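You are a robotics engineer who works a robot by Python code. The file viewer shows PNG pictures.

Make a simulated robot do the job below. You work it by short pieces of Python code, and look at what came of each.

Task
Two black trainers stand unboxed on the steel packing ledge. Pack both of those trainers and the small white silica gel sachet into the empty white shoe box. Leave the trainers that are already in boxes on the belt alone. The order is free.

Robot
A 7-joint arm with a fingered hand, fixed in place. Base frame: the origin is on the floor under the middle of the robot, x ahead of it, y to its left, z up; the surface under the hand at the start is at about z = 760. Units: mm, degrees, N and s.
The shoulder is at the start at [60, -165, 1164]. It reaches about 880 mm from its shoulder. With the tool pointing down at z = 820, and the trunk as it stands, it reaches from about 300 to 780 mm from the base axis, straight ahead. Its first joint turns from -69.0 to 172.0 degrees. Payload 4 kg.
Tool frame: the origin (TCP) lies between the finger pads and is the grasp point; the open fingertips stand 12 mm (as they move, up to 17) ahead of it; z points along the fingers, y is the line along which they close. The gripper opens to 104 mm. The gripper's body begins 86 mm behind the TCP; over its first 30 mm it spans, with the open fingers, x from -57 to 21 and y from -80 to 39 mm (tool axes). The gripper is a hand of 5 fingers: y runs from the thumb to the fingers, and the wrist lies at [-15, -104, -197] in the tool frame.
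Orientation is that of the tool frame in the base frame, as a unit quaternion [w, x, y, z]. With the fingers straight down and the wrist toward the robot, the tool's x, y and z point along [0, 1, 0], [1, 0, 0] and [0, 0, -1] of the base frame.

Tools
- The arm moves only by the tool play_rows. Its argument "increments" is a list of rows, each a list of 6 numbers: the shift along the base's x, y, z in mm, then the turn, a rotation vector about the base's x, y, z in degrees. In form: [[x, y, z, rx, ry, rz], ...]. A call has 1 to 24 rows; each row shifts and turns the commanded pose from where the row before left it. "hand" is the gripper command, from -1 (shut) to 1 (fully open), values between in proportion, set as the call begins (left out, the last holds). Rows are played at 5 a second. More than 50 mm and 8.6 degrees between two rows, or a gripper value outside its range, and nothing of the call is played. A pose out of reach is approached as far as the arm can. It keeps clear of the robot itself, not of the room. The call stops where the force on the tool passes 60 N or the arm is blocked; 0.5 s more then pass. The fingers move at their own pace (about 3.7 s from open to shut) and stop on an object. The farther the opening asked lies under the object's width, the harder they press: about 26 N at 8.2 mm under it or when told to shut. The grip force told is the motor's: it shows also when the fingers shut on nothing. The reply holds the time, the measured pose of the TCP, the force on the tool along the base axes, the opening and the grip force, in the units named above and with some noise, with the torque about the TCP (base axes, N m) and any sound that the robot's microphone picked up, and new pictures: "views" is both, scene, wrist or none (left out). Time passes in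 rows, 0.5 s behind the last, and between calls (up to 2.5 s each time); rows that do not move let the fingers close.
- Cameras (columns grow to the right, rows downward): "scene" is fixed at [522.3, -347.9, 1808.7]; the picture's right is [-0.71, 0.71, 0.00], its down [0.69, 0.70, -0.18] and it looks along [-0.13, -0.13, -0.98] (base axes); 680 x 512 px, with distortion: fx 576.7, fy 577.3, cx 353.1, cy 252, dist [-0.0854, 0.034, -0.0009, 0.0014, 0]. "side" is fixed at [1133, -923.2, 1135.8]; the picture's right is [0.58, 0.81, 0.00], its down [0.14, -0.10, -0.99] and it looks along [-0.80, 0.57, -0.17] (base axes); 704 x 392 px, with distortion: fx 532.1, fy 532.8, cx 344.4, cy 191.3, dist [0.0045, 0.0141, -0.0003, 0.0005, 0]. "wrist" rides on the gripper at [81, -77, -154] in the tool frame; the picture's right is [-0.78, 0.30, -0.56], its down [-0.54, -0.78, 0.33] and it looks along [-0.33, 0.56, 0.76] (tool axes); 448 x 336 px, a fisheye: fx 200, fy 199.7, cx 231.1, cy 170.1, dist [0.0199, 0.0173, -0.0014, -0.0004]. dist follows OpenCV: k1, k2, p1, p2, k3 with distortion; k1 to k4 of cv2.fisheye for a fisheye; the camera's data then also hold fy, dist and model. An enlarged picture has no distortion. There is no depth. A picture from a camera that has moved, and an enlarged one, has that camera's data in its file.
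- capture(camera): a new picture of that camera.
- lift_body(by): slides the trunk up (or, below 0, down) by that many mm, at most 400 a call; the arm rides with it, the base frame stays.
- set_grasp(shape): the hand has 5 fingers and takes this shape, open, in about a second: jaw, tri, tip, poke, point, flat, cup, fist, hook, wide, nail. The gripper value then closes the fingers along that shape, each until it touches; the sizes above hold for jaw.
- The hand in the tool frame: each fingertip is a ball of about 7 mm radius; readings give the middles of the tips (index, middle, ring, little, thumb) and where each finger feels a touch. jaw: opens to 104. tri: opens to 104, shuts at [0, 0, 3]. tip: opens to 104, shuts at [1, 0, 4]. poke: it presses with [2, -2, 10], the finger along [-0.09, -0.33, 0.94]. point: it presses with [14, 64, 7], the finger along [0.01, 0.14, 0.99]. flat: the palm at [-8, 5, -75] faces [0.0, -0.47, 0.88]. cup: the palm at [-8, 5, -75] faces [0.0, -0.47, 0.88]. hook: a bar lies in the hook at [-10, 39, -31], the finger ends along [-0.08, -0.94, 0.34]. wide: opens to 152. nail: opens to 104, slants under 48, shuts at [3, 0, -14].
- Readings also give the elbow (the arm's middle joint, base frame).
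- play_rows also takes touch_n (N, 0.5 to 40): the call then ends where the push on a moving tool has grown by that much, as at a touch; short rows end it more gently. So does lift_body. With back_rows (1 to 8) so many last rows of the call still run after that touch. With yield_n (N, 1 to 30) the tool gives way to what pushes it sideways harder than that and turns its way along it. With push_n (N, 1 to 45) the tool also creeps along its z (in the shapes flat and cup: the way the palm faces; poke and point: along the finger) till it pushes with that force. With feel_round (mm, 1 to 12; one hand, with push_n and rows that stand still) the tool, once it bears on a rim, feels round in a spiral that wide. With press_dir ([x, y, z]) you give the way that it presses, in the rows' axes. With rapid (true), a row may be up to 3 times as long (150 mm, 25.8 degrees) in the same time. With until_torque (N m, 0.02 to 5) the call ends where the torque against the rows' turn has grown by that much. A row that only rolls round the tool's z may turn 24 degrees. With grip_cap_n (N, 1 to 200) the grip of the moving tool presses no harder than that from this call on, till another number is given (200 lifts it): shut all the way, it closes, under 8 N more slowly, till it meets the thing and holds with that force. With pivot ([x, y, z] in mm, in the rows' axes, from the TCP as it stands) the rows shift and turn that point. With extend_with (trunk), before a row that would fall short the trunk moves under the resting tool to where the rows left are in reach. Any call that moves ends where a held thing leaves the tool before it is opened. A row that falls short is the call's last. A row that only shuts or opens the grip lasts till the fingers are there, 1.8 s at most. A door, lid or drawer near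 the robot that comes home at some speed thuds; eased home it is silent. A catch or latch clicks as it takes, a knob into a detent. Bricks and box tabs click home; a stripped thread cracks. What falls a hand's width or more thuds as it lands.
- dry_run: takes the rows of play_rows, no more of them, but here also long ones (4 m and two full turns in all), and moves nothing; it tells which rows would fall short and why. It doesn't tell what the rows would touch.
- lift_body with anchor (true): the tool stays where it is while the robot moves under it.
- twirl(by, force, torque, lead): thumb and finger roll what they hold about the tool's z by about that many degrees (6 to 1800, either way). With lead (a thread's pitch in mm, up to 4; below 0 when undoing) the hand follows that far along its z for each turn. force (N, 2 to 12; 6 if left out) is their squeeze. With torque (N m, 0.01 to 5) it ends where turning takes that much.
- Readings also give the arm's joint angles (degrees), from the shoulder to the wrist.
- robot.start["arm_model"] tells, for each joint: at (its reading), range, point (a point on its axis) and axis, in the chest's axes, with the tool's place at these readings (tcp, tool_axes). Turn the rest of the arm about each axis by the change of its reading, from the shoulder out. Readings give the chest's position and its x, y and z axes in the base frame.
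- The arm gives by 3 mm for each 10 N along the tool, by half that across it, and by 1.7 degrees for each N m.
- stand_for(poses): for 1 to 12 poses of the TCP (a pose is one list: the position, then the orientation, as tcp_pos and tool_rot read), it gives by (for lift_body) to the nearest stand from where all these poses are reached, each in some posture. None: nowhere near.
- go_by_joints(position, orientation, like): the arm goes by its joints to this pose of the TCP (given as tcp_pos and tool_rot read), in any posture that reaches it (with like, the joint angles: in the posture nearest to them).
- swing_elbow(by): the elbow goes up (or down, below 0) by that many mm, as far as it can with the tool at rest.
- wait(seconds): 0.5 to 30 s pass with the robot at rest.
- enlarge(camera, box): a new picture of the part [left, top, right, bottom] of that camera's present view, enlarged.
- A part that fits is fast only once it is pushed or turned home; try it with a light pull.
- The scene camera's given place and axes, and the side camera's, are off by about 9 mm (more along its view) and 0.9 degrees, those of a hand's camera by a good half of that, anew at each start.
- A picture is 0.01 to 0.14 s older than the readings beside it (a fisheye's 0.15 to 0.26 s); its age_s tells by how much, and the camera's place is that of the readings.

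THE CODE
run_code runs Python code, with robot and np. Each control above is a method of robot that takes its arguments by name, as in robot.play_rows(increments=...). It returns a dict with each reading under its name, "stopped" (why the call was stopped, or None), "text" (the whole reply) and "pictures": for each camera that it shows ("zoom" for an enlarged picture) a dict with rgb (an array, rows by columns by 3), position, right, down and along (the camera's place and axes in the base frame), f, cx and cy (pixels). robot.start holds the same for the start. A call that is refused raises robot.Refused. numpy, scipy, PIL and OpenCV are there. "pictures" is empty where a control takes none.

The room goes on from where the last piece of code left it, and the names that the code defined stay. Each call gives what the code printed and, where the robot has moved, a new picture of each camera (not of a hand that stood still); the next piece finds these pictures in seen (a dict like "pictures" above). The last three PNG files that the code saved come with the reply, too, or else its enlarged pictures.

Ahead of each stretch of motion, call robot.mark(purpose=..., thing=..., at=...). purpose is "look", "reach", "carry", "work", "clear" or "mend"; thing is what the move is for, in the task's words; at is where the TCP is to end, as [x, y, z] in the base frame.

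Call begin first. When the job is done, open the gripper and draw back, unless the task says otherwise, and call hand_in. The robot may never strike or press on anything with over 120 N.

Request:
begin()

```text
The code runs in /workdir/runs/start0.
time_s: 0.0
tcp_pos: [611.6, -138.8, 1133.9]
tool_rot: [-0.002, 0.707, 0.707, 0.0]
force: [0.1, -0.5, -0.4]
ft_torque: [0.01, 0.01, 0.0]
grip_width: 103.7
grasp_force: 0.0
shape: jaw
fingertips: [[5.8, 57.8, 2.6], [-11.2, 58.9, 4.0], [-27.8, 58.3, -0.5], [-42.5, 56.5, -19.0], [-0.4, -59.0, 2.6]]
joint angles: [95.6, 42.0, -68.6, 95.4, -112.8, 91.3, -131.3]
elbow: [323.3, -379.1, 1193.8]
trunk travel left (down, up): [-659.0, 251.0]
chest position: [2.9, -3.8, 1164.3]
chest axes: [[1.0, 0.0, -0.0029], [0.0, 1.0, 0.0026], [0.0029, -0.0026, 1.0]]
at 0 s; pictures: scene, wrist, side
```

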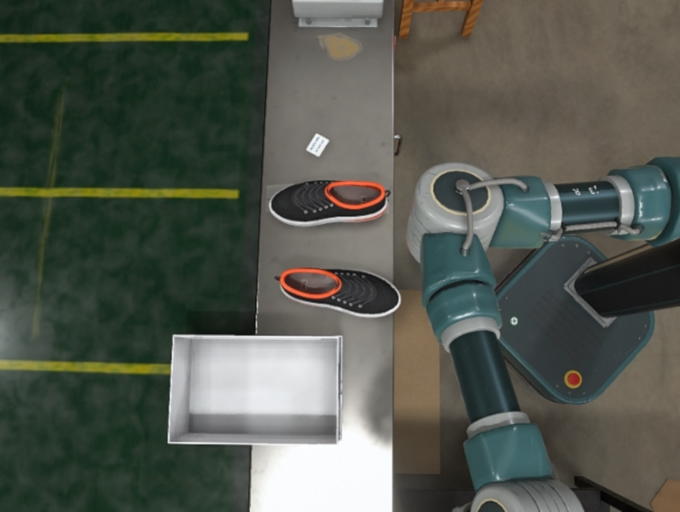

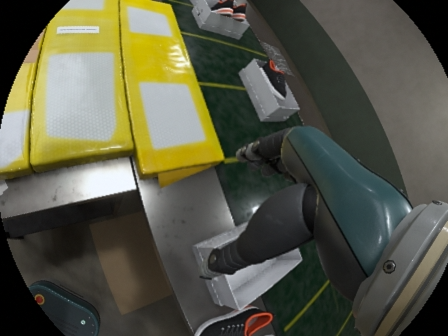

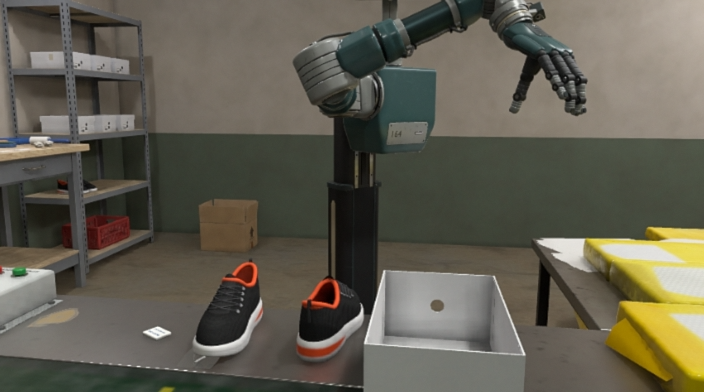

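```python
import json
print(robot.start.keys())
print(robot.start['arm_model'])
for k,p in robot.start['pictures'].items():
    print(k,{a:(b if a!='rgb' else b.shape) for a,b in p.items()})
from PIL import Image
z1=robot.enlarge(camera='scene',box=[250,160,420,330])['pictures']['zoom']
z2=robot.enlarge(camera='scene',box=[150,310,370,470])['pictures']['zoom']
z3=robot.enlarge(camera='side',box=[130,240,390,392])['pictures']['zoom']
print({a:(b if a!='rgb' else b.shape) for a,b in z1.items()})
```

```text
dict_keys(['stopped', 'text', 'time_s', 'tcp_pos', 'tool_rot', 'force', 'ft_torque', 'grip_width', 'grasp_force', 'shape', 'fingertips', 'joint angles', 'elbow', 'trunk travel left (down, up)', 'chest position', 'chest axes', 'pictures', 'arm_model'])
{'at': [95.61, 41.98, -68.59, 95.43, -112.83, 91.35, -131.25], 'range': [[-66.0, 170.0], [-23.0, 147.0], [-147.0, 147.0], [2.0, 144.0], [-164.0, 164.0], [-115.0, 115.0], [-172.0, 172.0]], 'point': [[56.6, -92.0, 0.3], [56.6, -162.0, 0.5], [132.1, -230.2, 8.3], [319.7, -375.5, 35.0], [387.8, -310.3, 79.8], [498.9, -146.4, 170.1], [532.2, -146.6, 126.3]], 'axis': [[0.0, -1.0, 0.0026], [0.1006, -0.0026, -0.9949], [0.7396, -0.6687, 0.0766], [-0.3366, -0.269, 0.9024], [0.5103, 0.7533, 0.4149], [-0.5987, 0.6575, -0.4574], [0.6052, -0.0027, -0.7961]], 'slides': [False, False, False, False, False, False, False], 'tcp': [604.1, -132.1, -26.8], 'tool_axes': [[-0.0003, 1.0, -0.0036], [1.0, 0.0003, 0.0042], [0.0042, -0.0036, -1.0]]}
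scene {'position': array([ 522.3, -347.9, 1808.7]), 'right': array([-0.7081,  0.7061,  0.    ]), 'down': array([ 0.6944,  0.6965, -0.181 ]), 'along': array([-0.1278, -0.1281, -0.9835]), 'f': 576.7, 'cx': 353.1, 'cy': 252.0, 'fy': 577.3, 'dist': array([-0.0854,  0.034 , -0.0009,  0.0014,  0.    ]), 'model': 'radial', 'age_s': 0.107, 'rgb': (512, 680, 3)}
wrist {'position': array([ 534.1,  -57. , 1288.7]), 'right': array([ 0.2969, -0.7762,  0.5563]), 'down': array([-0.7768, -0.5352, -0.3321]), 'along': array([ 0.5554, -0.3335, -0.7617]), 'f': 200.0, 'cx': 231.1, 'cy': 170.1, 'fy': 199.7, 'dist': array([ 0.0199,  0.0173, -0.0014, -0.0004]), 'model': 'fisheye', 'age_s': 0.217, 'rgb': (336, 448, 3)}
side {'position': array([1133. , -923.2, 1135.8]), 'right': array([0.5817, 0.8134, 0.    ]), 'down': array([ 0.1359, -0.0972, -0.9859]), 'along': array([-0.8019,  0.5736, -0.1671]), 'f': 532.1, 'cx': 344.4, 'cy': 191.3, 'fy': 532.8, 'dist': array([ 0.0045,  0.0141, -0.0003,  0.0005,  0.    ]), 'model': 'radial', 'age_s': 0.079, 'rgb': (392, 704, 3)}
{'position': array([ 522.3, -347.9, 1808.7]), 'right': array([-0.7081,  0.7061,  0.    ]), 'down': array([ 0.6944,  0.6965, -0.181 ]), 'along': array([-0.1278, -0.1281, -0.9835]), 'f': 1734.4, 'cx': 395.0, 'cy': 277.5, 'age_s': 0.107, 'rgb': (513, 680, 3)}
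at 0 s; pictures: 002_zoom.png, 003_zoom.png, 004_zoom.png
```

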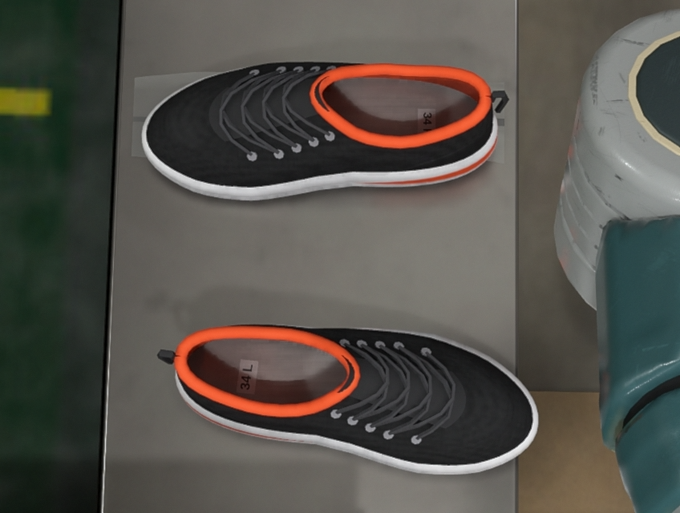

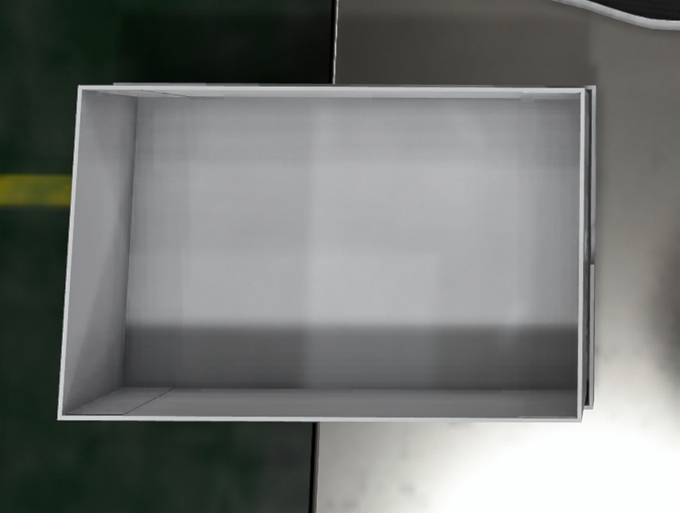

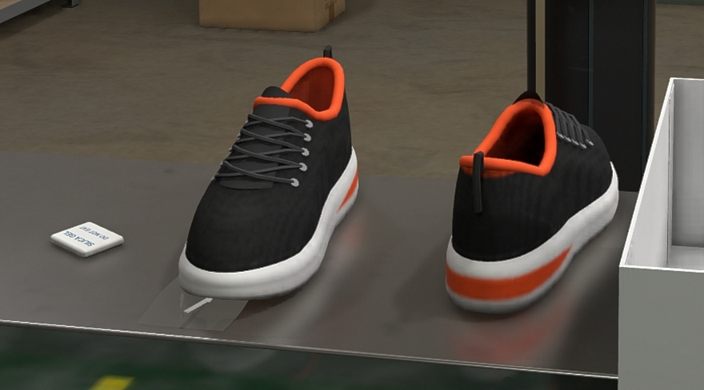

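```python
import cv2
from scipy.spatial.transform import Rotation as Rot
P0=robot.start['pictures']
def ray(p,uv):
    K=np.array([[p['f'],0,p['cx']],[0,p.get('fy',p['f']),p['cy']],[0,0,1.]])
    pt=np.array([[uv]],float)
    if 'dist' in p and p.get('model')=='fisheye':
        x,y=cv2.fisheye.undistortPoints(pt,K,np.array(p['dist']))[0,0]
    elif 'dist' in p:
        x,y=cv2.undistortPoints(pt,K,np.array(p['dist']))[0,0]
    else:
        x,y=(uv[0]-p['cx'])/p['f'],(uv[1]-p['cy'])/p['f']
    d=p['right']*x+p['down']*y+p['along']
    return np.array(p['position'],float),d/np.linalg.norm(d)
def onz(p,uv,z):
    o,d=ray(p,uv); return o+d*(z-o[2])/d[2]
def proj(p,X):
    X=np.atleast_2d(np.array(X,float))-p['position']
    c=np.stack([X@p['right'],X@p['down'],X@p['along']],1)
    K=np.array([[p['f'],0,p['cx']],[0,p.get('fy',p['f']),p['cy']],[0,0,1.]])
    if p.get('model')=='fisheye':
        return cv2.fisheye.projectPoints(c[None],np.zeros(3),np.zeros(3),K,np.array(p['dist']))[0][0]
    return cv2.projectPoints(c,np.zeros(3),np.zeros(3),K,np.array(p.get('dist',np.zeros(5))))[0][:,0]
def tri(*obs):
    A=np.zeros((3,3));b=np.zeros(3);R=[]
    for p,uv in obs:
        o,d=ray(p,uv);M=np.eye(3)-np.outer(d,d);A+=M;b+=M@o;R.append((M,o))
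    X=np.linalg.solve(A,b)
    return X.round(1),[round(float(np.linalg.norm(M@(X-o))),1) for M,o in R]
sc,sd=P0['scene'],P0['side']
z4=robot.enlarge(camera='side',box=[340,250,550,392])['pictures']['zoom']
z5=robot.enlarge(camera='scene',box=[280,115,360,175])['pictures']['zoom']
z6=robot.enlarge(camera='side',box=[110,300,220,362])['pictures']['zoom']
```

```text
at 0 s; pictures: 005_zoom.png, 006_zoom.png, 007_zoom.png
```

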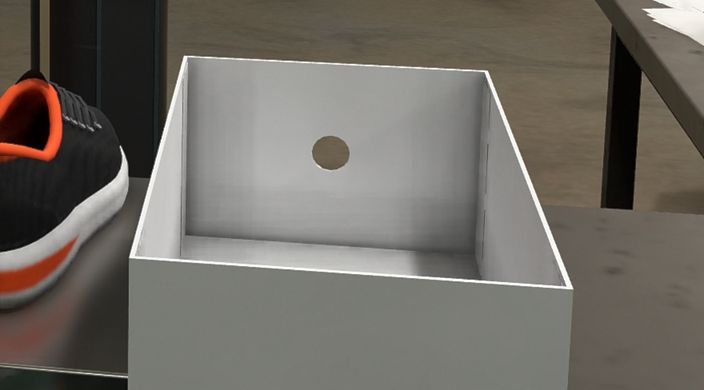

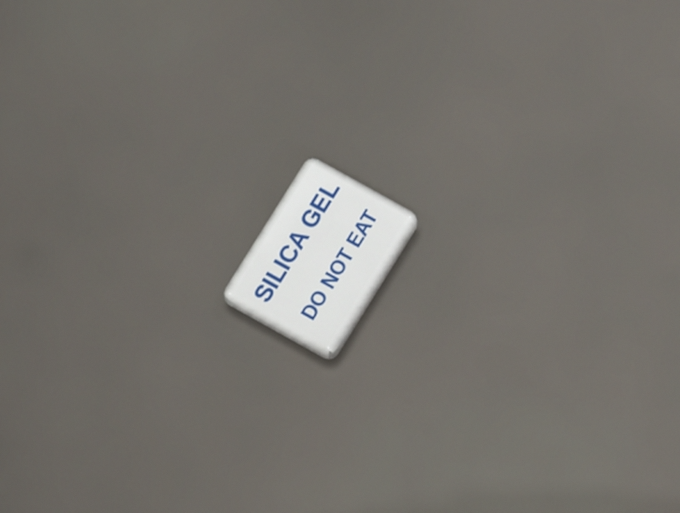

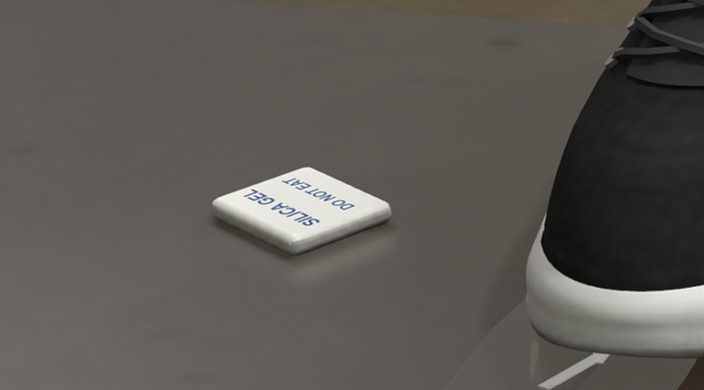

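```python
pairs={'boxTL':((z2,(79,86)),(z4,(130,257))),'boxTR':((z2,(584,88)),(z4,(185,56))),'boxBR':((z2,(581,421)),(z4,(488,71))),'boxBL':((z2,(58,419)),(z4,(572,289))),
's_top':((z5,(311,157)),(z6,(211,203))),'s_right':((z5,(419,217)),(z6,(305,166))),'s_bot':((z5,(332,360)),(z6,(392,207))),'s_left':((z5,(222,297)),(z6,(295,240))),
'A_tab':((z1,(503,97)),(z3,(328,47))),'B_tab':((z1,(162,355)),(z3,(479,153))),
'A_eye1':((z1,(252,156)),(z3,(295,182))),'A_eye5':((z1,(329,136)),(z3,(309,124))),
'A_heelcollar':((z1,(488,97)),(z3,(327,60))),'B_heelcollar':((z1,(180,358)),(z3,(481,160))),
}
T={}
for k,v in pairs.items():
    T[k],e=tri(*v); print(k,T[k],e)
for a,b in [('boxTL','boxTR'),('boxTR','boxBR'),('boxBR','boxBL'),('boxBL','boxTL'),('s_top','s_right'),('s_right','s_bot')]:
    d=T[b]-T[a];print(a,b,np.linalg.norm(d),np.degrees(np.arctan2(d[1],d[0])))
```

```text
boxTL [ 701.8 -582.5  872.9] [4.5, 4.5]
boxTR [ 511.3 -393.3  870.1] [6.0, 6.0]
boxBR [ 631.1 -272.8  871.1] [5.9, 5.9]
boxBL [ 821.4 -462.2  873.6] [4.3, 4.3]
s_top [ 268.  -706.7  757.1] [6.7, 6.7]
s_right [ 260.4 -679.5  757.5] [7.4, 7.4]
s_bot [ 298.3 -668.7  757.2] [7.0, 7.0]
s_left [ 306.1 -696.3  758.5] [6.5, 6.5]
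A_tab [ 275.6 -510.4  851.1] [8.0, 8.0]
B_tab [ 517.4 -537.3  855. ] [5.8, 5.8]
A_eye1 [ 398.  -594.8  811.5] [6.0, 6.0]
A_eye5 [ 360.2 -567.1  831.3] [6.2, 6.2]
A_heelcollar [ 281.  -516.   844.3] [6.2, 6.2]
B_heelcollar [ 511.  -531.1  847.3] [6.6, 6.6]
boxTL boxTR 268.5046182098177 135.19616597927495
boxTR boxBR 169.92142301664026 45.166903588073474
boxBR boxBL 268.5008379875191 -44.86419250726659
boxBL boxTL 169.63708321001045 -134.8328181249044
s_top s_right 28.24464551025562 105.61098853367967
s_right s_bot 39.40989723407055 15.90545461808418
at 0 s; pictures: none, as the robot has not moved
```

```python
z7=robot.enlarge(camera='side',box=[460,0,640,125])['pictures']['zoom']
z8=robot.enlarge(camera='wrist',box=[180,0,320,130])['pictures']['zoom']
z9=robot.enlarge(camera='wrist',box=[170,200,320,336])['pictures']['zoom']
def Rq(q): return Rot.from_quat([q[1],q[2],q[3],q[0]])
def tips(r): return np.array(r['tcp_pos'])+Rq(r['tool_rot']).apply(np.array(r['fingertips']))
print(proj(z7,tips(robot.start)))
print(proj(z9,tips(robot.start)))
print(proj(z9,[T[k] for k in ['boxTL','boxTR','boxBR','boxBL','B_tab']]))
```

```text
[[462.87718208 323.98051524]
 [445.52664292 327.10746164]
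 [425.82989955 317.92118272]
 [407.70279951 278.76057363]
 [256.18158933 322.46733109]]
[[200.43288245 -85.91320421]
 [224.19357981 -68.30801373]
 [252.89153941 -53.20849604]
 [298.78428993 -46.56794905]
 [126.77327324 166.54980155]]
[[347.46122901 155.23014183]
 [199.97170806 291.78579822]
 [141.86784541 115.16677441]
 [298.95676111  32.79578248]
 [293.04820113 316.164419  ]]
at 0 s; pictures: 008_zoom.png, 009_zoom.png, 010_zoom.png
```

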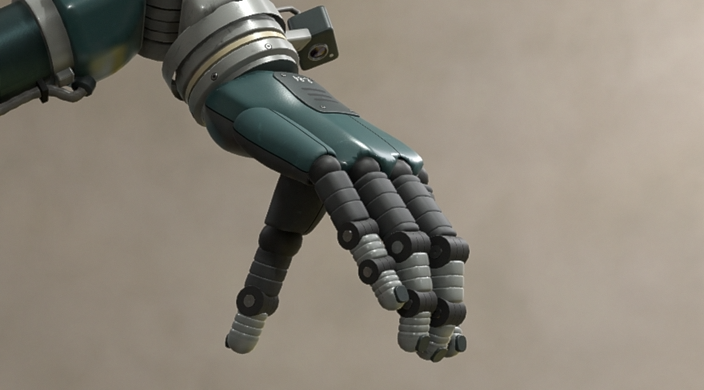

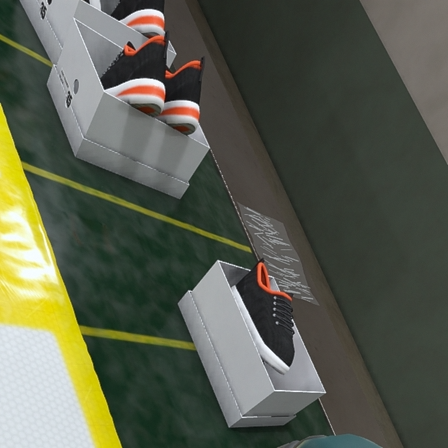

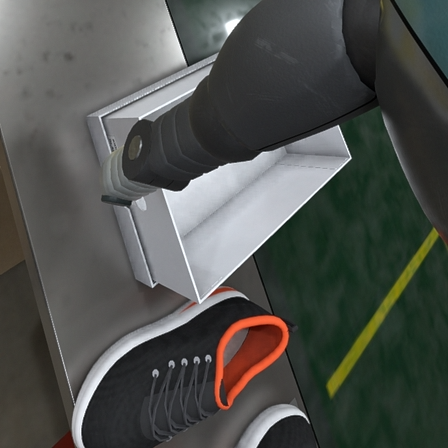

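```python
from scipy.optimize import least_squares
z10=robot.enlarge(camera='scene',box=[400,140,520,250])['pictures']['zoom']
el=np.array(robot.start['elbow']); ax=np.array(robot.start['arm_model']['axis'][3])
print(proj(z10,[el+ax*s for s in (0,30,40,50,60,70)]))
zA=robot.enlarge(camera='scene',box=[262,165,398,240])['pictures']['zoom']
zB=robot.enlarge(camera='scene',box=[268,255,404,330])['pictures']['zoom']
```

```text
[[342.38316951 317.37439482]
 [368.68751501 232.44857625]
 [377.92772638 202.61576726]
 [387.42008936 171.96886535]
 [397.17506798 140.47408648]
 [407.2037134  108.09575105]]
at 0 s; pictures: 011_zoom.png, 012_zoom.png, 013_zoom.png
```

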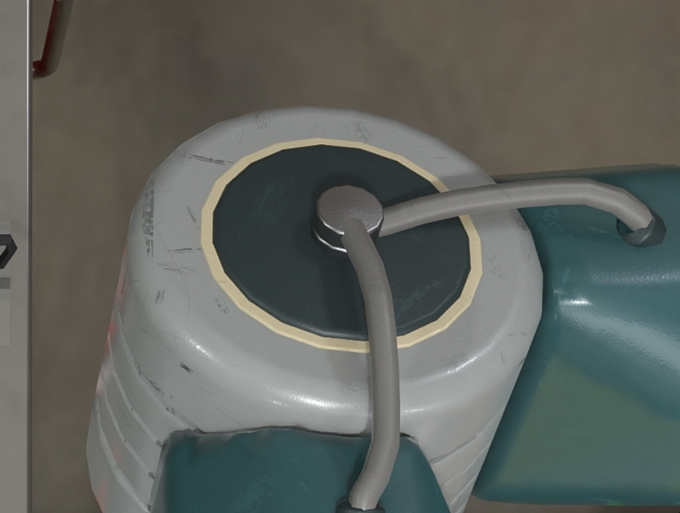

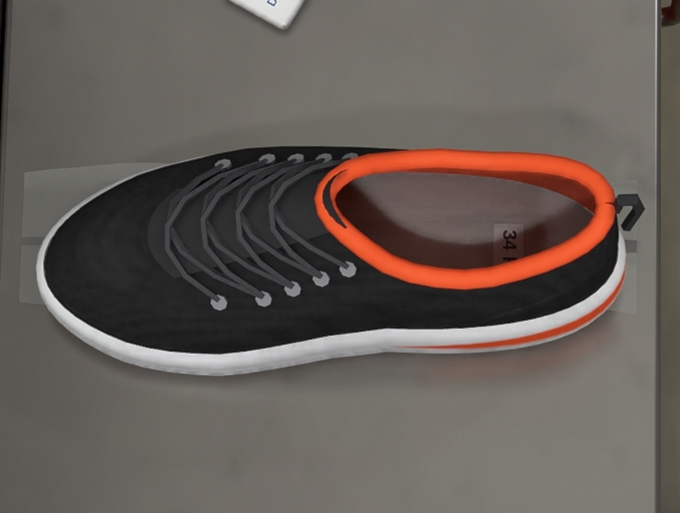

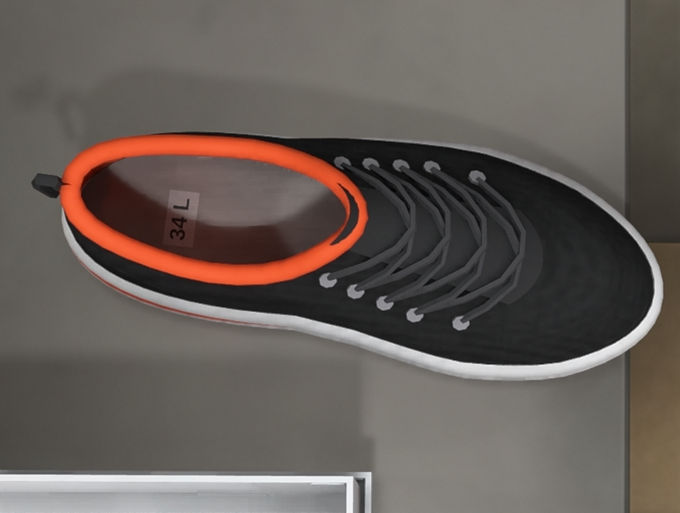

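```python
sA=robot.enlarge(camera='side',box=[170,252,290,362])['pictures']['zoom']
sB=robot.enlarge(camera='side',box=[280,268,385,368])['pictures']['zoom']
```

```text
at 0 s; pictures: 014_zoom.png, 015_zoom.png
```

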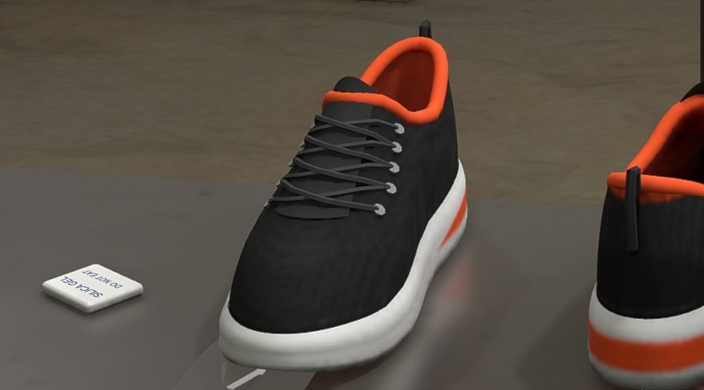

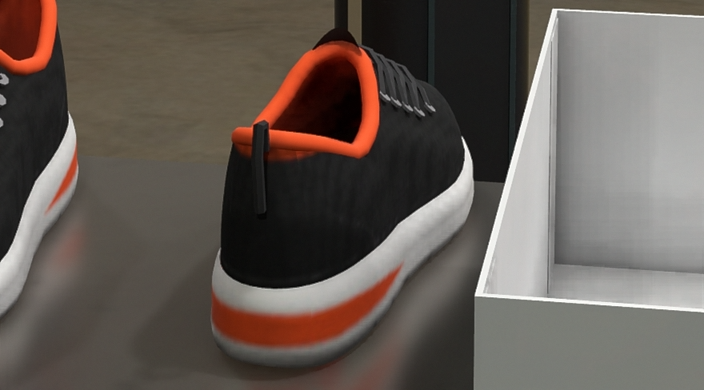

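```python
def corr(p,d,wristR=None):
    q=dict(p)
    if wristR is None:
        R=Rot.from_rotvec(np.radians(d[3:])); t=d[:3]
    else:
        R=Rot.from_rotvec(np.radians(wristR.apply(d[3:]))); t=wristR.apply(d[:3])
    q['position']=np.array(p['position'])+t
    for k in('right','down','along'): q[k]=R.apply(p[k])
    return q
R0=Rq(robot.start['tool_rot'])
# obs: name, cam, picture, uv, toolR, sigma(mm)
OBS=[]
def add(n,cam,p,uv,R=None,s=0.8): OBS.append((n,cam,p,uv,R,s))
for k,v in pairs.items():
    s=0.6 if k.startswith('box') else (1.0 if k[0]=='s' or 'eye' in k else 2.0)
    add(k,'scene',*v[0],s=s); add(k,'side',*v[1],s=s)
add('boxTL','wrist',z9,(351,157),R0,1.5); add('boxTR','wrist',z9,(200,303),R0,1.5); add('B_tab','wrist',z9,(295,328),R0,3)
add('B_e1','scene',zB,(461,323));add('B_e1','side',sB,(431,109));add('B_e1','wrist',z9,(155,373),R0,1.5)
add('B_e5','scene',zB,(328,281));add('B_e5','side',sB,(386,97));add('B_e5','wrist',z9,(208,358),R0,1.5)
KN={}
tp=tips(robot.start)
for i,(n,uv) in enumerate([('i',(447,342)),('m',(430,347)),('r',(411,338)),('l',(392,297)),('t',(241,339))]):
    KN['tip0'+n]=tp[i]; add('tip0'+n,'side',z7,uv,s=2.0)
add('tip0t','wrist',z9,(122,183),R0,2.0)
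add('elcap','scene',z10,(342,245),s=1.5)
def BA():
    names=sorted({o[0] for o in OBS if o[0] not in KN and o[0]!='elcap'})
    X0=[tri(*[(o[2],o[3]) for o in OBS if o[0]==n])[0] for n in names]
    cams=['scene','side','wrist']
    rays=[ray(o[2],o[3]) for o in OBS]
    def res(x,verbose=False):
        D={c:x[6*i:6*i+6] for i,c in enumerate(cams)}
        X={n:x[19+3*i:22+3*i] for i,n in enumerate(names)};X.update(KN);X['elcap']=el+ax*x[18]
        r=[[(x[18]-45)/20]]
        for c in cams:
            k=0.55 if c=='wrist' else 1
            r+= [D[c][:3]/(6*k),D[c][3:]/(0.55*k)]
        for (n,c,p,uv,R,s),(o,d) in zip(OBS,rays):
            dd=D[c]; t=dd[:3]; w=dd[3:]
            if R is not None: t=R.apply(t); w=R.apply(w)
            o2=o+t; d2=Rot.from_rotvec(np.radians(w)).apply(d)
            e=np.cross(X[n]-o2,d2); r.append(e/s)
            if verbose and np.linalg.norm(e)>1.5*s: print(n,c,np.linalg.norm(e).round(1))
        zs=np.array([X[k][2] for k in ['boxTL','boxTR','boxBR','boxBL']]); r.append((zs-zs.mean())/0.7)
        return np.concatenate(r) if not verbose else (D,X)
    x=least_squares(res,np.concatenate([np.zeros(18),[45],np.ravel(X0)]))
    cov=np.linalg.inv(x.jac.T@x.jac); sg=np.sqrt(np.diag(cov))
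    print('s',x.x[18],'sig',sg[19:25].round(1))
    return res(x.x,True)
D,X=BA()
np.set_printoptions(precision=1,suppress=True)
U=np.array([1,-1,0])/2**.5; V=np.array([1,1,0])/2**.5; Z=np.array([0,0,1.])
def uvz(p): p=np.array(p); return np.stack([p@U,p@V,p@Z],-1)
def xyz(u,v,z): return U*u+V*v+Z*z
for c in D: print(c,D[c].round(2).tolist())
for n in X: print(n,X[n],uvz(X[n]))
```

```text
s 34.945886456115836 sig [2.4 2.8 3.  2.5 2.7 2.9]
scene [-2.95, 2.58, 8.9, -0.04, 0.32, 0.33]
side [-1.13, 4.87, 0.4, 0.48, 0.28, -0.31]
wrist [-1.64, 3.96, 3.0, 0.01, 0.16, 0.13]
A_eye1 [ 393.9 -588.3  819.8] [ 694.6 -137.5  819.8]
A_eye5 [ 356.2 -560.7  840. ] [ 648.3 -144.6  840. ]
A_heelcollar [ 277.2 -509.6  854. ] [ 556.3 -164.4  854. ]
A_tab [ 271.8 -504.   860.8] [ 548.6 -164.2  860.8]
B_e1 [ 442.5 -400.5  818.6] [596.1  29.7 818.6]
B_e5 [ 466.4 -441.5  839.8] [642.   17.6 839.8]
B_heelcollar [ 507.  -524.8  854.7] [729.5 -12.6 854.7]
B_tab [ 512.9 -530.8  862. ] [738.  -12.7 862. ]
boxBL [ 818.2 -456.1  878.5] [901.  256.1 878.5]
boxBR [ 627.2 -266.2  878.3] [631.7 255.3 878.3]
boxTL [ 698.5 -576.5  878.6] [901.6  86.3 878.6]
boxTR [ 507.3 -386.9  878.2] [632.3  85.2 878.2]
s_bot [ 294.3 -662.   766.3] [ 676.2 -260.   766.3]
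s_left [ 302.1 -689.6  767.4] [ 701.3 -274.   767.4]
s_right [ 256.5 -672.8  766.9] [ 657.1 -294.3  766.9]
s_top [ 264.2 -700.   766.3] [ 681.8 -308.2  766.3]
tip0i [ 669.4 -133.  1131.2] [ 567.4  379.3 1131.2]
tip0m [ 670.5 -150.  1129.7] [ 580.2  368.  1129.7]
tip0r [ 669.9 -166.6 1134.2] [ 591.5  355.9 1134.2]
tip0l [ 668.2 -181.4 1152.6] [ 600.7  344.2 1152.6]
tip0t [ 552.6 -139.2 1131.5] [ 489.2  292.3 1131.5]
elcap [ 311.5 -388.5 1225.3] [ 495.   -54.4 1225.3]
at 0 s; pictures: none, as the robot has not moved
```

```python
cA=corr(zA,D['scene']);cB=corr(zB,D['scene']);csA=corr(sA,D['side']);csB=corr(sB,D['side'])
print('B sole')
for uv,z in [((62,215),785),((75,262),785),((130,297),785),((200,315),785),((290,327),783),((350,347),780),((430,372),780),((500,380),780),((570,374),780),((630,348),783),((663,290),785),((640,230),785),((580,185),782),((520,160),780),((440,142),780),((360,137),780),((280,136),783)]:
    print(uv,uvz(onz(cB,uv,z)))
print('B collar')
for uv,z in [((62,190),853),((100,142),848),((160,134),838),((220,137),835),((290,147),842),((340,172),850),((368,212),853),((340,255),850),((290,278),842),((230,284),835),((160,270),838),((100,244),848)]:
    print(uv,uvz(onz(cB,uv,z)))
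print('B eyes',[uvz(onz(cB,uv,z)) for uv,z in [((461,323),819),((477,177),819),((328,281),840),((343,162),840)]])
print('A sole')
for uv,z in [((36,265),785),((55,317),783),((120,358),780),((200,373),778),((280,368),780),((380,348),783),((480,342),785),((560,325),785),((615,290),785),((625,255),785),((70,210),785),((130,175),782),((200,155),780)]:
    print(uv,uvz(onz(cA,uv,z)))
print('A collar')
for uv,z in [((617,205),853),((580,162),848),((500,151),838),((430,149),835),((360,155),845),((315,200),853),((345,243),848),((400,273),840),((460,287),835),((530,278),838),((590,248),848)]:
    print(uv,uvz(onz(cA,uv,z)))
print('A eyes',[uvz(onz(cA,uv,z)) for uv,z in [((219,302),819),((223,163),819),((348,269),840),((350,156),840)]])
# side-view heights at given u
def onu(p,uv,u):
    o,d=ray(p,uv); return uvz(o+d*(u-o@U)/(d@U))
print('B side', [onu(csB,uv,u) for uv,u in [((368,150),695),((233,135),705),((220,255),705),((212,300),705),((290,366),730),((337,28),640),((472,180),580),((462,140),580),((385,240),690)]])
print('A side', [onu(csA,uv,u) for uv,u in [((440,115),600),((450,80),580),((457,160),585),((467,200),585),((352,77),650),((300,372),760),((220,330),735),((420,310),700)]])
```

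```text
B sole
(62, 215) [740.3 -11.3 785. ]
(75, 262) [735.1   5.7 785. ]
(130, 297) [714.9  18.2 785. ]
(200, 315) [689.6  24.5 785. ]
(290, 327) [657.3  28.4 783. ]
(350, 347) [635.7  35.1 780. ]
(430, 372) [606.8  43.9 780. ]
(500, 380) [581.6  46.6 780. ]
(570, 374) [556.4  44.3 780. ]
(630, 348) [534.9  35.  783. ]
(663, 290) [523.1  14.2 785. ]
(640, 230) [531.2  -7.5 785. ]
(580, 185) [552.7 -24.1 782. ]
(520, 160) [574.5 -33.5 780. ]
(440, 142) [603.7 -39.9 780. ]
(360, 137) [633.  -41.5 780. ]
(280, 136) [662.1 -41.2 783. ]
B collar
(62, 190) [732.1 -11.  853. ]
(100, 142) [720.3 -28.3 848. ]
(160, 134) [700.8 -32.8 838. ]
(220, 137) [680.3 -32.4 835. ]
(290, 147) [655.7 -28.  842. ]
(340, 172) [638.2 -18.3 850. ]
(368, 212) [628.5  -4.3 853. ]
(340, 255) [637.8  10.  850. ]
(290, 278) [654.9  17.1 842. ]
(230, 284) [675.8  18.6 835. ]
(160, 270) [699.6  14.3 838. ]
(100, 244) [719.3   6.7 848. ]
B eyes [array([596.3,  29.8, 819. ]), array([591. , -21.4, 819. ]), array([642.1,  17.8, 840. ]), array([637.5, -23.2, 840. ])]
A sole
(36, 265) [ 765.8 -160.5  785. ]
(55, 317) [ 758.3 -141.2  783. ]
(120, 358) [ 734.2 -126.5  780. ]
(200, 373) [ 704.5 -121.5  778. ]
(280, 368) [ 674.8 -123.1  780. ]
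(380, 348) [ 637.7 -130.3  783. ]
(480, 342) [ 600.7 -132.4  785. ]
(560, 325) [ 571.2 -139.1  785. ]
(615, 290) [ 550.8 -152.6  785. ]
(625, 255) [ 547.  -166.1  785. ]
(70, 210) [ 753.8 -181.8  785. ]
(130, 175) [ 732.2 -196.4  782. ]
(200, 155) [ 706.4 -205.1  780. ]
A collar
(617, 205) [ 554.  -165.1  853. ]
(580, 162) [ 566.6 -182.1  848. ]
(500, 151) [ 594.6 -189.1  838. ]
(430, 149) [ 619.5 -190.6  835. ]
(360, 155) [ 644. -185.  845.]
(315, 200) [ 659.2 -166.   853. ]
(345, 243) [ 648.7 -152.   848. ]
(400, 273) [ 629.6 -143.5  840. ]
(460, 287) [ 608.4 -139.9  835. ]
(530, 278) [ 583.8 -142.6  838. ]
(590, 248) [ 563.2 -150.9  848. ]
A eyes [array([ 694.7, -138. ,  819. ]), array([ 694.4, -189.8,  819. ]), array([ 647.9, -144.8,  840. ]), array([ 647.7, -186.2,  840. ])]
B side [array([695. ,  19.3, 837.4]), array([705. , -31.7, 843.9]), array([705. , -37.3, 794.7]), array([705. , -40.7, 775.8]), array([730. ,  -4.3, 763.9]), array([640. ,  -3.3, 867.4]), array([580. ,  45.9, 781. ]), array([580. ,  41.3, 799.3]), array([690. ,  25.2, 799. ])]
A side [array([ 600. , -141.3,  830.3]), array([ 580. , -142.6,  841.6]), array([ 585. , -138.2,  802.1]), array([ 585. , -133.5,  781.5]), array([ 650. , -166. ,  864.1]), array([ 760. , -148.8,  774.3]), array([ 735. , -195. ,  777.4]), array([ 700. , -118.2,  776.5])]
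at 0 s; pictures: none, as the robot has not moved
```

```python
from scipy.spatial.transform import Slerp
from scipy.interpolate import PchipInterpolator
Rdown=Rot.from_matrix(np.array([[0,1,0],[1,0,0],[0,0,-1.]]).T)
def ori(yaw,lean=0,pitch=0):
    # yaw: heading of tool y; lean: fingers tip toward +y heading; pitch: fingers tip toward tool -x
    return Rot.from_euler('z',yaw,degrees=True)*Rot.from_euler('y',-lean,degrees=True)*Rot.from_euler('x',-pitch,degrees=True)*Rdown
def quat(R): q=R.as_quat(); return [q[3],q[0],q[1],q[2]]
print(uvz(ori(45,17,0).apply([0,0,1])).round(2).tolist(),uvz(ori(45,0,15).apply([0,0,1])).round(2).tolist())
poses={'sg':(np.array([279,-681,752.]),ori(-74.4)),'sp':(xyz(860,165,760),ori(-45,15)),'sp_up':(xyz(840,165,930),ori(-45,15)),
'Ag':(xyz(625,-165,820),ori(45.5)),'Aup':(xyz(738,190,970),ori(41,17)),'Ap':(xyz(738,198,830),ori(41,17)),
'Bg':(xyz(655,-4,822),ori(38.3,0,12)),'Bup':(xyz(772,140,960),ori(41,-6,12)),'Bp':(xyz(772,140,828),ori(41,-6,12))}
for k,(p,R) in poses.items():
    print(k,robot.stand_for(poses=[list(map(float,p))+quat(R)])['text'])
print(robot.stand_for(poses=[list(map(float,p))+quat(R) for p,R in poses.values()])['text'])
```

```text
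[0.0, 0.29, -0.96] [0.26, -0.0, -0.97]
sg by: 0.0
sp by: -200.0
sp_up by: 0.0
Ag by: -100.0
Aup by: 0.0
Ap by: -100.0
Bg by: 0.0
Bup by: 0.0
Bp by: -100.0
by: -100.0
at 0 s; pictures: scene, wrist, side
```

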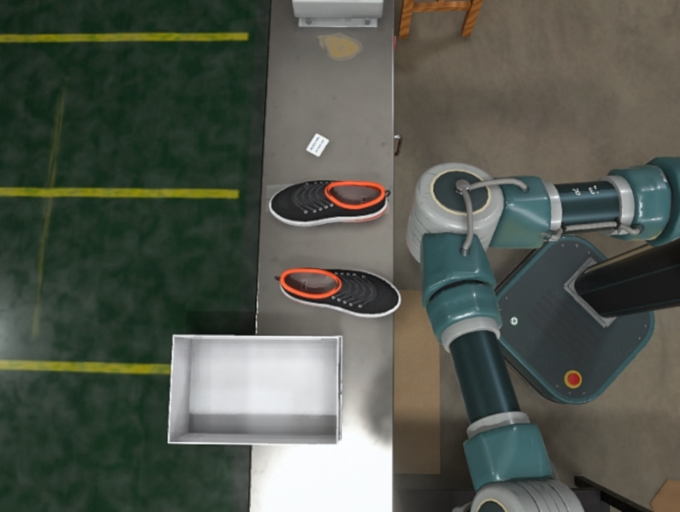

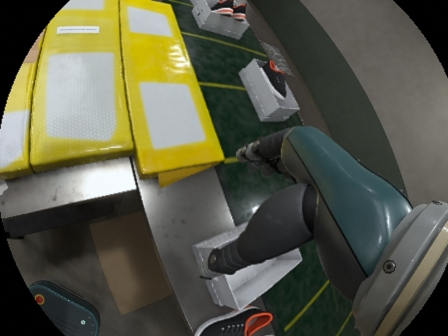

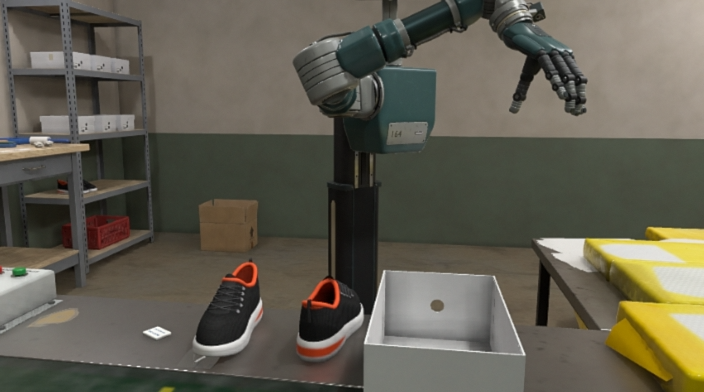

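```python
AM=robot.start['arm_model']; q0=np.array(AM['at']); PT=np.array(AM['point']); AX=np.array(AM['axis']); RG=np.array(AM['range'])
CH=np.array(robot.start['chest position']); CA=np.array(robot.start['chest axes']).T
def fk(q,dz=0):
    R=np.eye(3);t=np.zeros(3);pts=[]
    for i in range(7):
        pts.append(R@PT[i]+t)
        Ri=Rot.from_rotvec(AX[i]/np.linalg.norm(AX[i])*np.radians(q[i]-q0[i])).as_matrix()
        t=t+R@(PT[i]-Ri@PT[i]);R=R@Ri
    c=CH+[0,0,dz]
    return c+CA@(R@np.array(AM['tcp'])+t),Rot.from_matrix(CA@R@np.array(AM['tool_axes']).T),[c+CA@p for p in pts]
def ik(p,R,q,dz):
    def f(x):
        P,Rr,_=fk(x,dz)
        return np.concatenate([P-p,np.degrees((Rr*R.inv()).as_rotvec())*4,(x-q)*0.01])
    s=least_squares(f,np.clip(q,RG[:,0]+1,RG[:,1]-1),bounds=(RG[:,0],RG[:,1]))
    return s.x,np.linalg.norm(s.fun[:6])
for dz in(-100,-150):
    q=q0.copy();p=np.array(robot.start['tcp_pos']);R=R0
    for k,(p2,R2) in poses.items():
        sl=Slerp([0,1],Rot.concatenate([R,R2]))
        for s in np.linspace(.2,1,5): q,e=ik(p+(p2-p)*s,sl(s),q,dz)
        p,R=p2,R2;pts=fk(q,dz)[2]
        print(dz,k,q.round(0),round(e,1),'elbow',uvz(pts[3]).round(0),'wrist',uvz(pts[5]).round(0))
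```

```text
-100 sg [  79.  111. -104.   97. -129.   53.  -99.] 0.0 elbow [ 317. -376. 1078.] wrist [ 581. -246.  949.]
-100 sp [  81.   47. -101.   53. -139.   48. -100.] 0.0 elbow [ 497.  -71. 1020.] wrist [708. 150. 924.]
-100 sp_up [  97.   54.  -97.   66. -132.   65. -112.] 0.0 elbow [ 497. -108. 1089.] wrist [ 688.  150. 1094.]
-100 Ag [ -27.  130.  -53.   83. -144.  -63. -135.] 0.0 elbow [ 425. -192. 1242.] wrist [ 641. -269. 1017.]
-100 Aup [ -48.  147.  -12.   58. -132.  -60.  -99.] 0.0 elbow [ 452.  -50. 1237.] wrist [ 742.   32. 1128.]
-100 Ap [ -65.  143.   -3.   57. -126.  -54. -112.] 0.0 elbow [ 484.  -40. 1161.] wrist [742.  40. 988.]
-100 Bg [ -29.  137.  -32.   99. -131.  -31. -136.] 0.0 elbow [ 421. -152. 1268.] wrist [ 617. -105. 1018.]
-100 Bup [ -47.  147.   -7.   55. -164.  -53.  -86.] 7.5 elbow [ 449.  -51. 1242.] wrist [ 742.   50. 1162.]
-100 Bp [ -60.  144.   -1.   58. -162.  -40.  -93.] 0.0 elbow [ 476.  -42. 1185.] wrist [ 740.   59. 1034.]
-150 sg [  86.  114.  -99.   99. -126.   62. -107.] 0.0 elbow [ 300. -385. 1019.] wrist [ 581. -246.  949.]
-150 sp [  85.   50.  -98.   57. -137.   53. -105.] 0.0 elbow [499. -84. 990.] wrist [708. 150. 924.]
-150 sp_up [ 101.   53.  -95.   64. -131.   69. -117.] 0.0 elbow [ 496. -104. 1055.] wrist [ 688.  150. 1094.]
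-150 Ag [ -20.  134.  -56.   84. -149.  -66. -129.] 0.0 elbow [ 403. -196. 1219.] wrist [ 641. -269. 1017.]
-150 Aup [ -45.  147.  -11.   55. -137.  -63.  -92.] 0.0 elbow [ 443.  -58. 1202.] wrist [ 742.   32. 1128.]
-150 Ap [ -58.  142.   -3.   59. -133.  -54. -106.] 0.0 elbow [ 475.  -53. 1140.] wrist [742.  40. 988.]
-150 Bg [ -22.  140.  -34.   99. -141.  -33. -125.] 0.0 elbow [ 396. -158. 1245.] wrist [ 617. -105. 1018.]
-150 Bup [ -45.  147.   -8.   50. -164.  -60.  -84.] 16.7 elbow [ 444.  -56. 1200.] wrist [ 747.   40. 1158.]
-150 Bp [ -54.  146.   -5.   58. -163.  -44.  -90.] 0.0 elbow [ 464.  -44. 1162.] wrist [ 740.   59. 1034.]
at 0 s; pictures: none, as the robot has not moved
```

```python
rng=np.random.default_rng(0)
def sols(p,R,dz,n=25):
    out=[]
    for i in range(n):
        q=rng.uniform(RG[:,0],RG[:,1]) if i%2 else q0+rng.normal(0,30,7)
        q,e=ik(p,R,q,dz)
        if e<0.5: out.append(q)
    return sorted(out,key=lambda q:fk(q,dz)[2][3][2])
for k in['Ag','Ap','Bp']:
    print(k)
    for q in sols(*poses[k],-100): print('  ',q.round(0),uvz(fk(q,-100)[2][3]).round(0))
def seg(p,R,p2,R2): return list(map(float,p2-p))+list(map(float,np.degrees((R2*R.inv()).as_rotvec())))
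p=np.array(robot.start['tcp_pos']);R=R0;rows=[]
for k,(p2,R2) in poses.items():
    p2=p2+[0,0,100];rows.append(seg(p,R,p2,R2));p,R=p2,R2
r=robot.dry_run(increments=rows);print(r)
```

```text
Ag
   [ -14.   57.   52.   83.   88. -104.  -68.] [ 347. -304.  895.]
   [-40.  66.  56.  83. -75.  89. 111.] [ 335. -349.  963.]
   [ 87. 107. -96.  83. 129. -70. -79.] [ 339. -365. 1067.]
   [ 56. 107. -77.  83. 141. -64. -86.] [ 347. -355. 1113.]
   [ 33. 110. -64.  83. -26.  60.  86.] [ 358. -338. 1151.]
   [123.  36. 116.  83.  71.  85.  28.] [ 472.  -66. 1199.]
   [133.  41. 121.  83.  59.  76.  33.] [ 457. -110. 1226.]
   [170.  58. 128.  83.  14.  57.  59.] [ 398. -256. 1226.]
   [ -12.  123.  -52.   83. -164.  -57. -122.] [ 401. -250. 1229.]
   [ -12.  123.  -52.   83. -164.  -57. -122.] [ 401. -250. 1229.]
   [ -12.  123.  -52.   83. -164.  -57. -122.] [ 401. -250. 1229.]
   [ -12.  123.  -52.   83. -164.  -57. -122.] [ 401. -250. 1229.]
   [ -12.  123.  -52.   83. -164.  -57. -122.] [ 401. -250. 1229.]
   [ -12.  123.  -52.   83. -164.  -57. -122.] [ 401. -250. 1229.]
   [ -12.  123.  -52.   83. -164.  -57. -122.] [ 401. -250. 1229.]
   [ -12.  123.  -52.   83. -164.  -57. -122.] [ 401. -250. 1229.]
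   [ -12.  123.  -52.   83. -164.  -57. -122.] [ 401. -250. 1229.]
   [ -12.  123.  -52.   83. -164.  -57. -122.] [ 401. -250. 1229.]
   [ -12.  123.  -52.   83. -164.  -57. -122.] [ 401. -250. 1229.]
   [ -12.  123.  -52.   83. -164.  -57. -122.] [ 401. -250. 1229.]
   [ -12.  123.  -52.   83. -164.  -57. -122.] [ 401. -250. 1229.]
   [ -12.  123.  -52.   83. -164.  -57. -122.] [ 401. -250. 1229.]
   [ -13.  123.  -52.   83. -163.  -58. -123.] [ 402. -246. 1230.]
   [ 158.   53.  128.   83. -152.  -60. -130.] [ 416. -215. 1239.]
Ap
   [ 55.  19.  37.  57.  34. -98. -71.] [436.  28. 894.]
   [ 49.  47. -19.  57.  90. -71. -56.] [ 468. -115.  926.]
   [ 50.  48. -20.  57.  91. -71. -56.] [ 469. -117.  928.]
   [ 76.  61. -81.  57. -47.  51. 115.] [ 488. -153. 1023.]
   [ 89.   7. 105.  57. 134.  94.  71.] [ 439.  119. 1056.]
   [  99.   58. -124.   57.  -14.   45.  100.] [ 493. -138. 1084.]
   [ -66.  135.   14.   57. -148.  -47. -103.] [ 490.  -82. 1145.]
   [-66. 135.  14.  57.  32.  47.  77.] [ 490.  -82. 1145.]
   [108.  19. 144.  57.  93.  73.  62.] [ 463.   54. 1146.]
   [ 109.   21.  147.   57.  -91.  -70. -118.] [ 466.   45. 1151.]
   [-66. 147. -10.  57.  63.  57.  66.] [ 480.  -20. 1164.]
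Bp
   [  55.   26.   20.   58. -155.   97.  109.] [452.  -2. 906.]
   [ 53.  38.  -3.  58.  48. -89. -60.] [467. -65. 919.]
   [  55.   47.  -21.   58. -116.   81.  125.] [ 477. -102.  945.]
   [ 65.  56. -48.  58. -98.  70. 128.] [ 486. -132.  989.]
   [ 90.   4.  96.  58. 120.  83.  69.] [ 429.  133. 1060.]
   [  98.   59. -110.   58.  118.  -52.  -56.] [ 493. -140. 1083.]
   [-66. 128.  34.  58. 148. -43. -67.] [ 490. -113. 1138.]
   [-66. 128.  34.  58. -32.  43. 113.] [ 490. -112. 1138.]
   [-61. 137.  13.  58.  -5.  40.  99.] [ 483.  -77. 1170.]
   [-60. 147.  -7.  58.  27.  42.  82.] [ 473.  -27. 1189.]
{'stopped': None, 'text': 'would fall short: row 4, 5, 6, 7, 8, 9 (row 4: joint 7 at its end (1 is at the shoulder); short by 216.0 mm and 49.0 degrees; another posture of the arm reaches the last pose; with extend_with the robot looks for a place from which the rows are in reach)\nfingertips at the last pose, as now bent (base frame): [[683.0, -403.0, 918.0], [695.0, -415.0, 920.0], [706.0, -427.0, 928.0], [713.0, -434.0, 950.0], [599.0, -484.0, 932.0]]', 'would fall short': 'row 4, 5, 6, 7, 8, 9 (row 4: joint 7 at its end (1 is at the shoulder); short by 216.0 mm and 49.0 degrees; another posture of the arm reaches the last pose; with extend_with the robot looks for a place from which the rows are in reach)', 'fingertips at the last pose, as now bent (base frame)': [[683.0, -403.0, 918.0], [695.0, -415.0, 920.0], [706.0, -427.0, 928.0], [713.0, -434.0, 950.0], [599.0, -484.0, 932.0]], 'pictures': {}}
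at 0 s; pictures: scene, wrist, side
```

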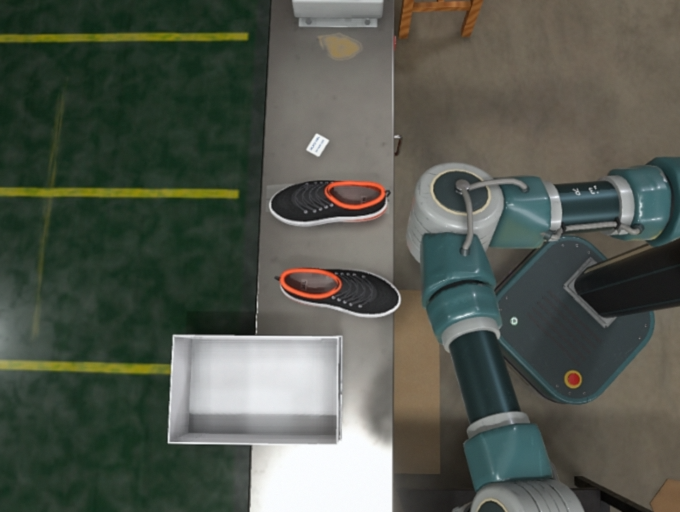

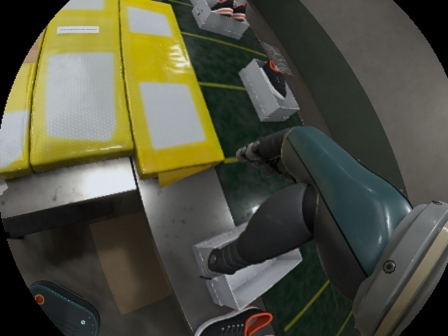

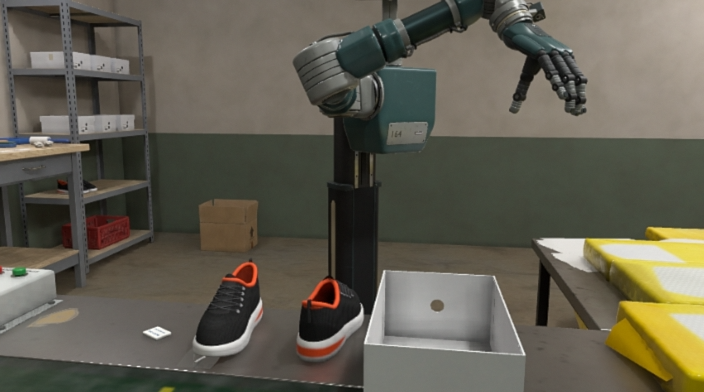

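```python
p=np.array(robot.start['tcp_pos']);R=R0;rows=[]
for p2,R2 in [(poses['sg'][0]+[0,0,150],poses['sg'][1]),poses['sg'],(poses['sg'][0]+[0,0,180],poses['sg'][1]),poses['sp_up'],poses['sp']]:
    rows.append(seg(p,R,p2,R2));p,R=p2,R2
print(robot.dry_run(increments=rows)['text'])
for dz in (0,-50):
  q=np.array([87,107,-96,83,-51,70,101.])
  for k in ['Ag','Aup','Ap','Bg','Bup','Bp']:
    q,e=ik(*poses[k],q,dz);pts=fk(q,dz)[2]
    print(dz,k,q.round(0),round(e,1),'elbow',uvz(pts[3]).round(0),'wrist',uvz(pts[5]).round(0))
  print(ik(*poses['sp'],np.array([81,47,-101,53,-139,48,-100.]),dz))
```

```text
every row is in reach
fingertips at the last pose, as now bent (base frame): [[767.0, -525.0, 772.0], [756.0, -538.0, 772.0], [743.0, -550.0, 776.0], [728.0, -555.0, 793.0], [683.0, -450.0, 743.0]]
0 Ag [  84.  101. -113.   78.  -40.   57.   87.] 0.0 elbow [ 365. -347. 1161.] wrist [ 641. -269. 1017.]
0 Aup [  95.   63. -106.   59.  -33.   49.  112.] 0.0 elbow [ 489. -160. 1174.] wrist [ 742.   32. 1128.]
0 Ap [ 74.  55. -98.  48. -22.  45.  95.] 0.0 elbow [ 491. -123. 1104.] wrist [742.  40. 988.]
0 Bg [ 73.  91. -98.  94. -66.  30. 123.] 0.0 elbow [ 409. -306. 1157.] wrist [ 617. -105. 1018.]
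0 Bup [ 94.  60. -97.  58. -71.  59. 128.] 0.0 elbow [ 492. -145. 1175.] wrist [ 740.   59. 1166.]
0 Bp [ 78.  56. -96.  52. -65.  46. 119.] 0.0 elbow [ 493. -127. 1121.] wrist [ 740.   59. 1034.]
(array([  69.9,   38.1, -101.6,   36. , -141.2,   36.9,  -95. ]), np.float64(0.001646869037214016))
-50 Ag [  86.  104. -104.   81.  -47.   64.   95.] 0.0 elbow [ 349. -358. 1114.] wrist [ 641. -269. 1017.]
-50 Aup [ 96.  63. -98.  60. -42.  55. 120.] 0.0 elbow [ 488. -164. 1130.] wrist [ 742.   32. 1128.]
-50 Ap [ 78.  59. -94.  54. -32.  46. 104.] 0.0 elbow [ 491. -141. 1072.] wrist [742.  40. 988.]
-50 Bg [ 75.  94. -92.  97. -71.  37. 128.] 0.0 elbow [ 398. -318. 1114.] wrist [ 617. -105. 1018.]
-50 Bup [ 96.  60. -91.  57. -75.  66. 130.] 0.0 elbow [ 492. -143. 1135.] wrist [ 740.   59. 1166.]
-50 Bp [ 82.  59. -92.  56. -71.  52. 124.] 0.0 elbow [ 493. -139. 1086.] wrist [ 740.   59. 1034.]
(array([  75.5,   43.5, -101.5,   46.1, -140.6,   42.9,  -96.8]), np.float64(0.0005019763512797168))
at 0 s; pictures: scene, wrist, side
```

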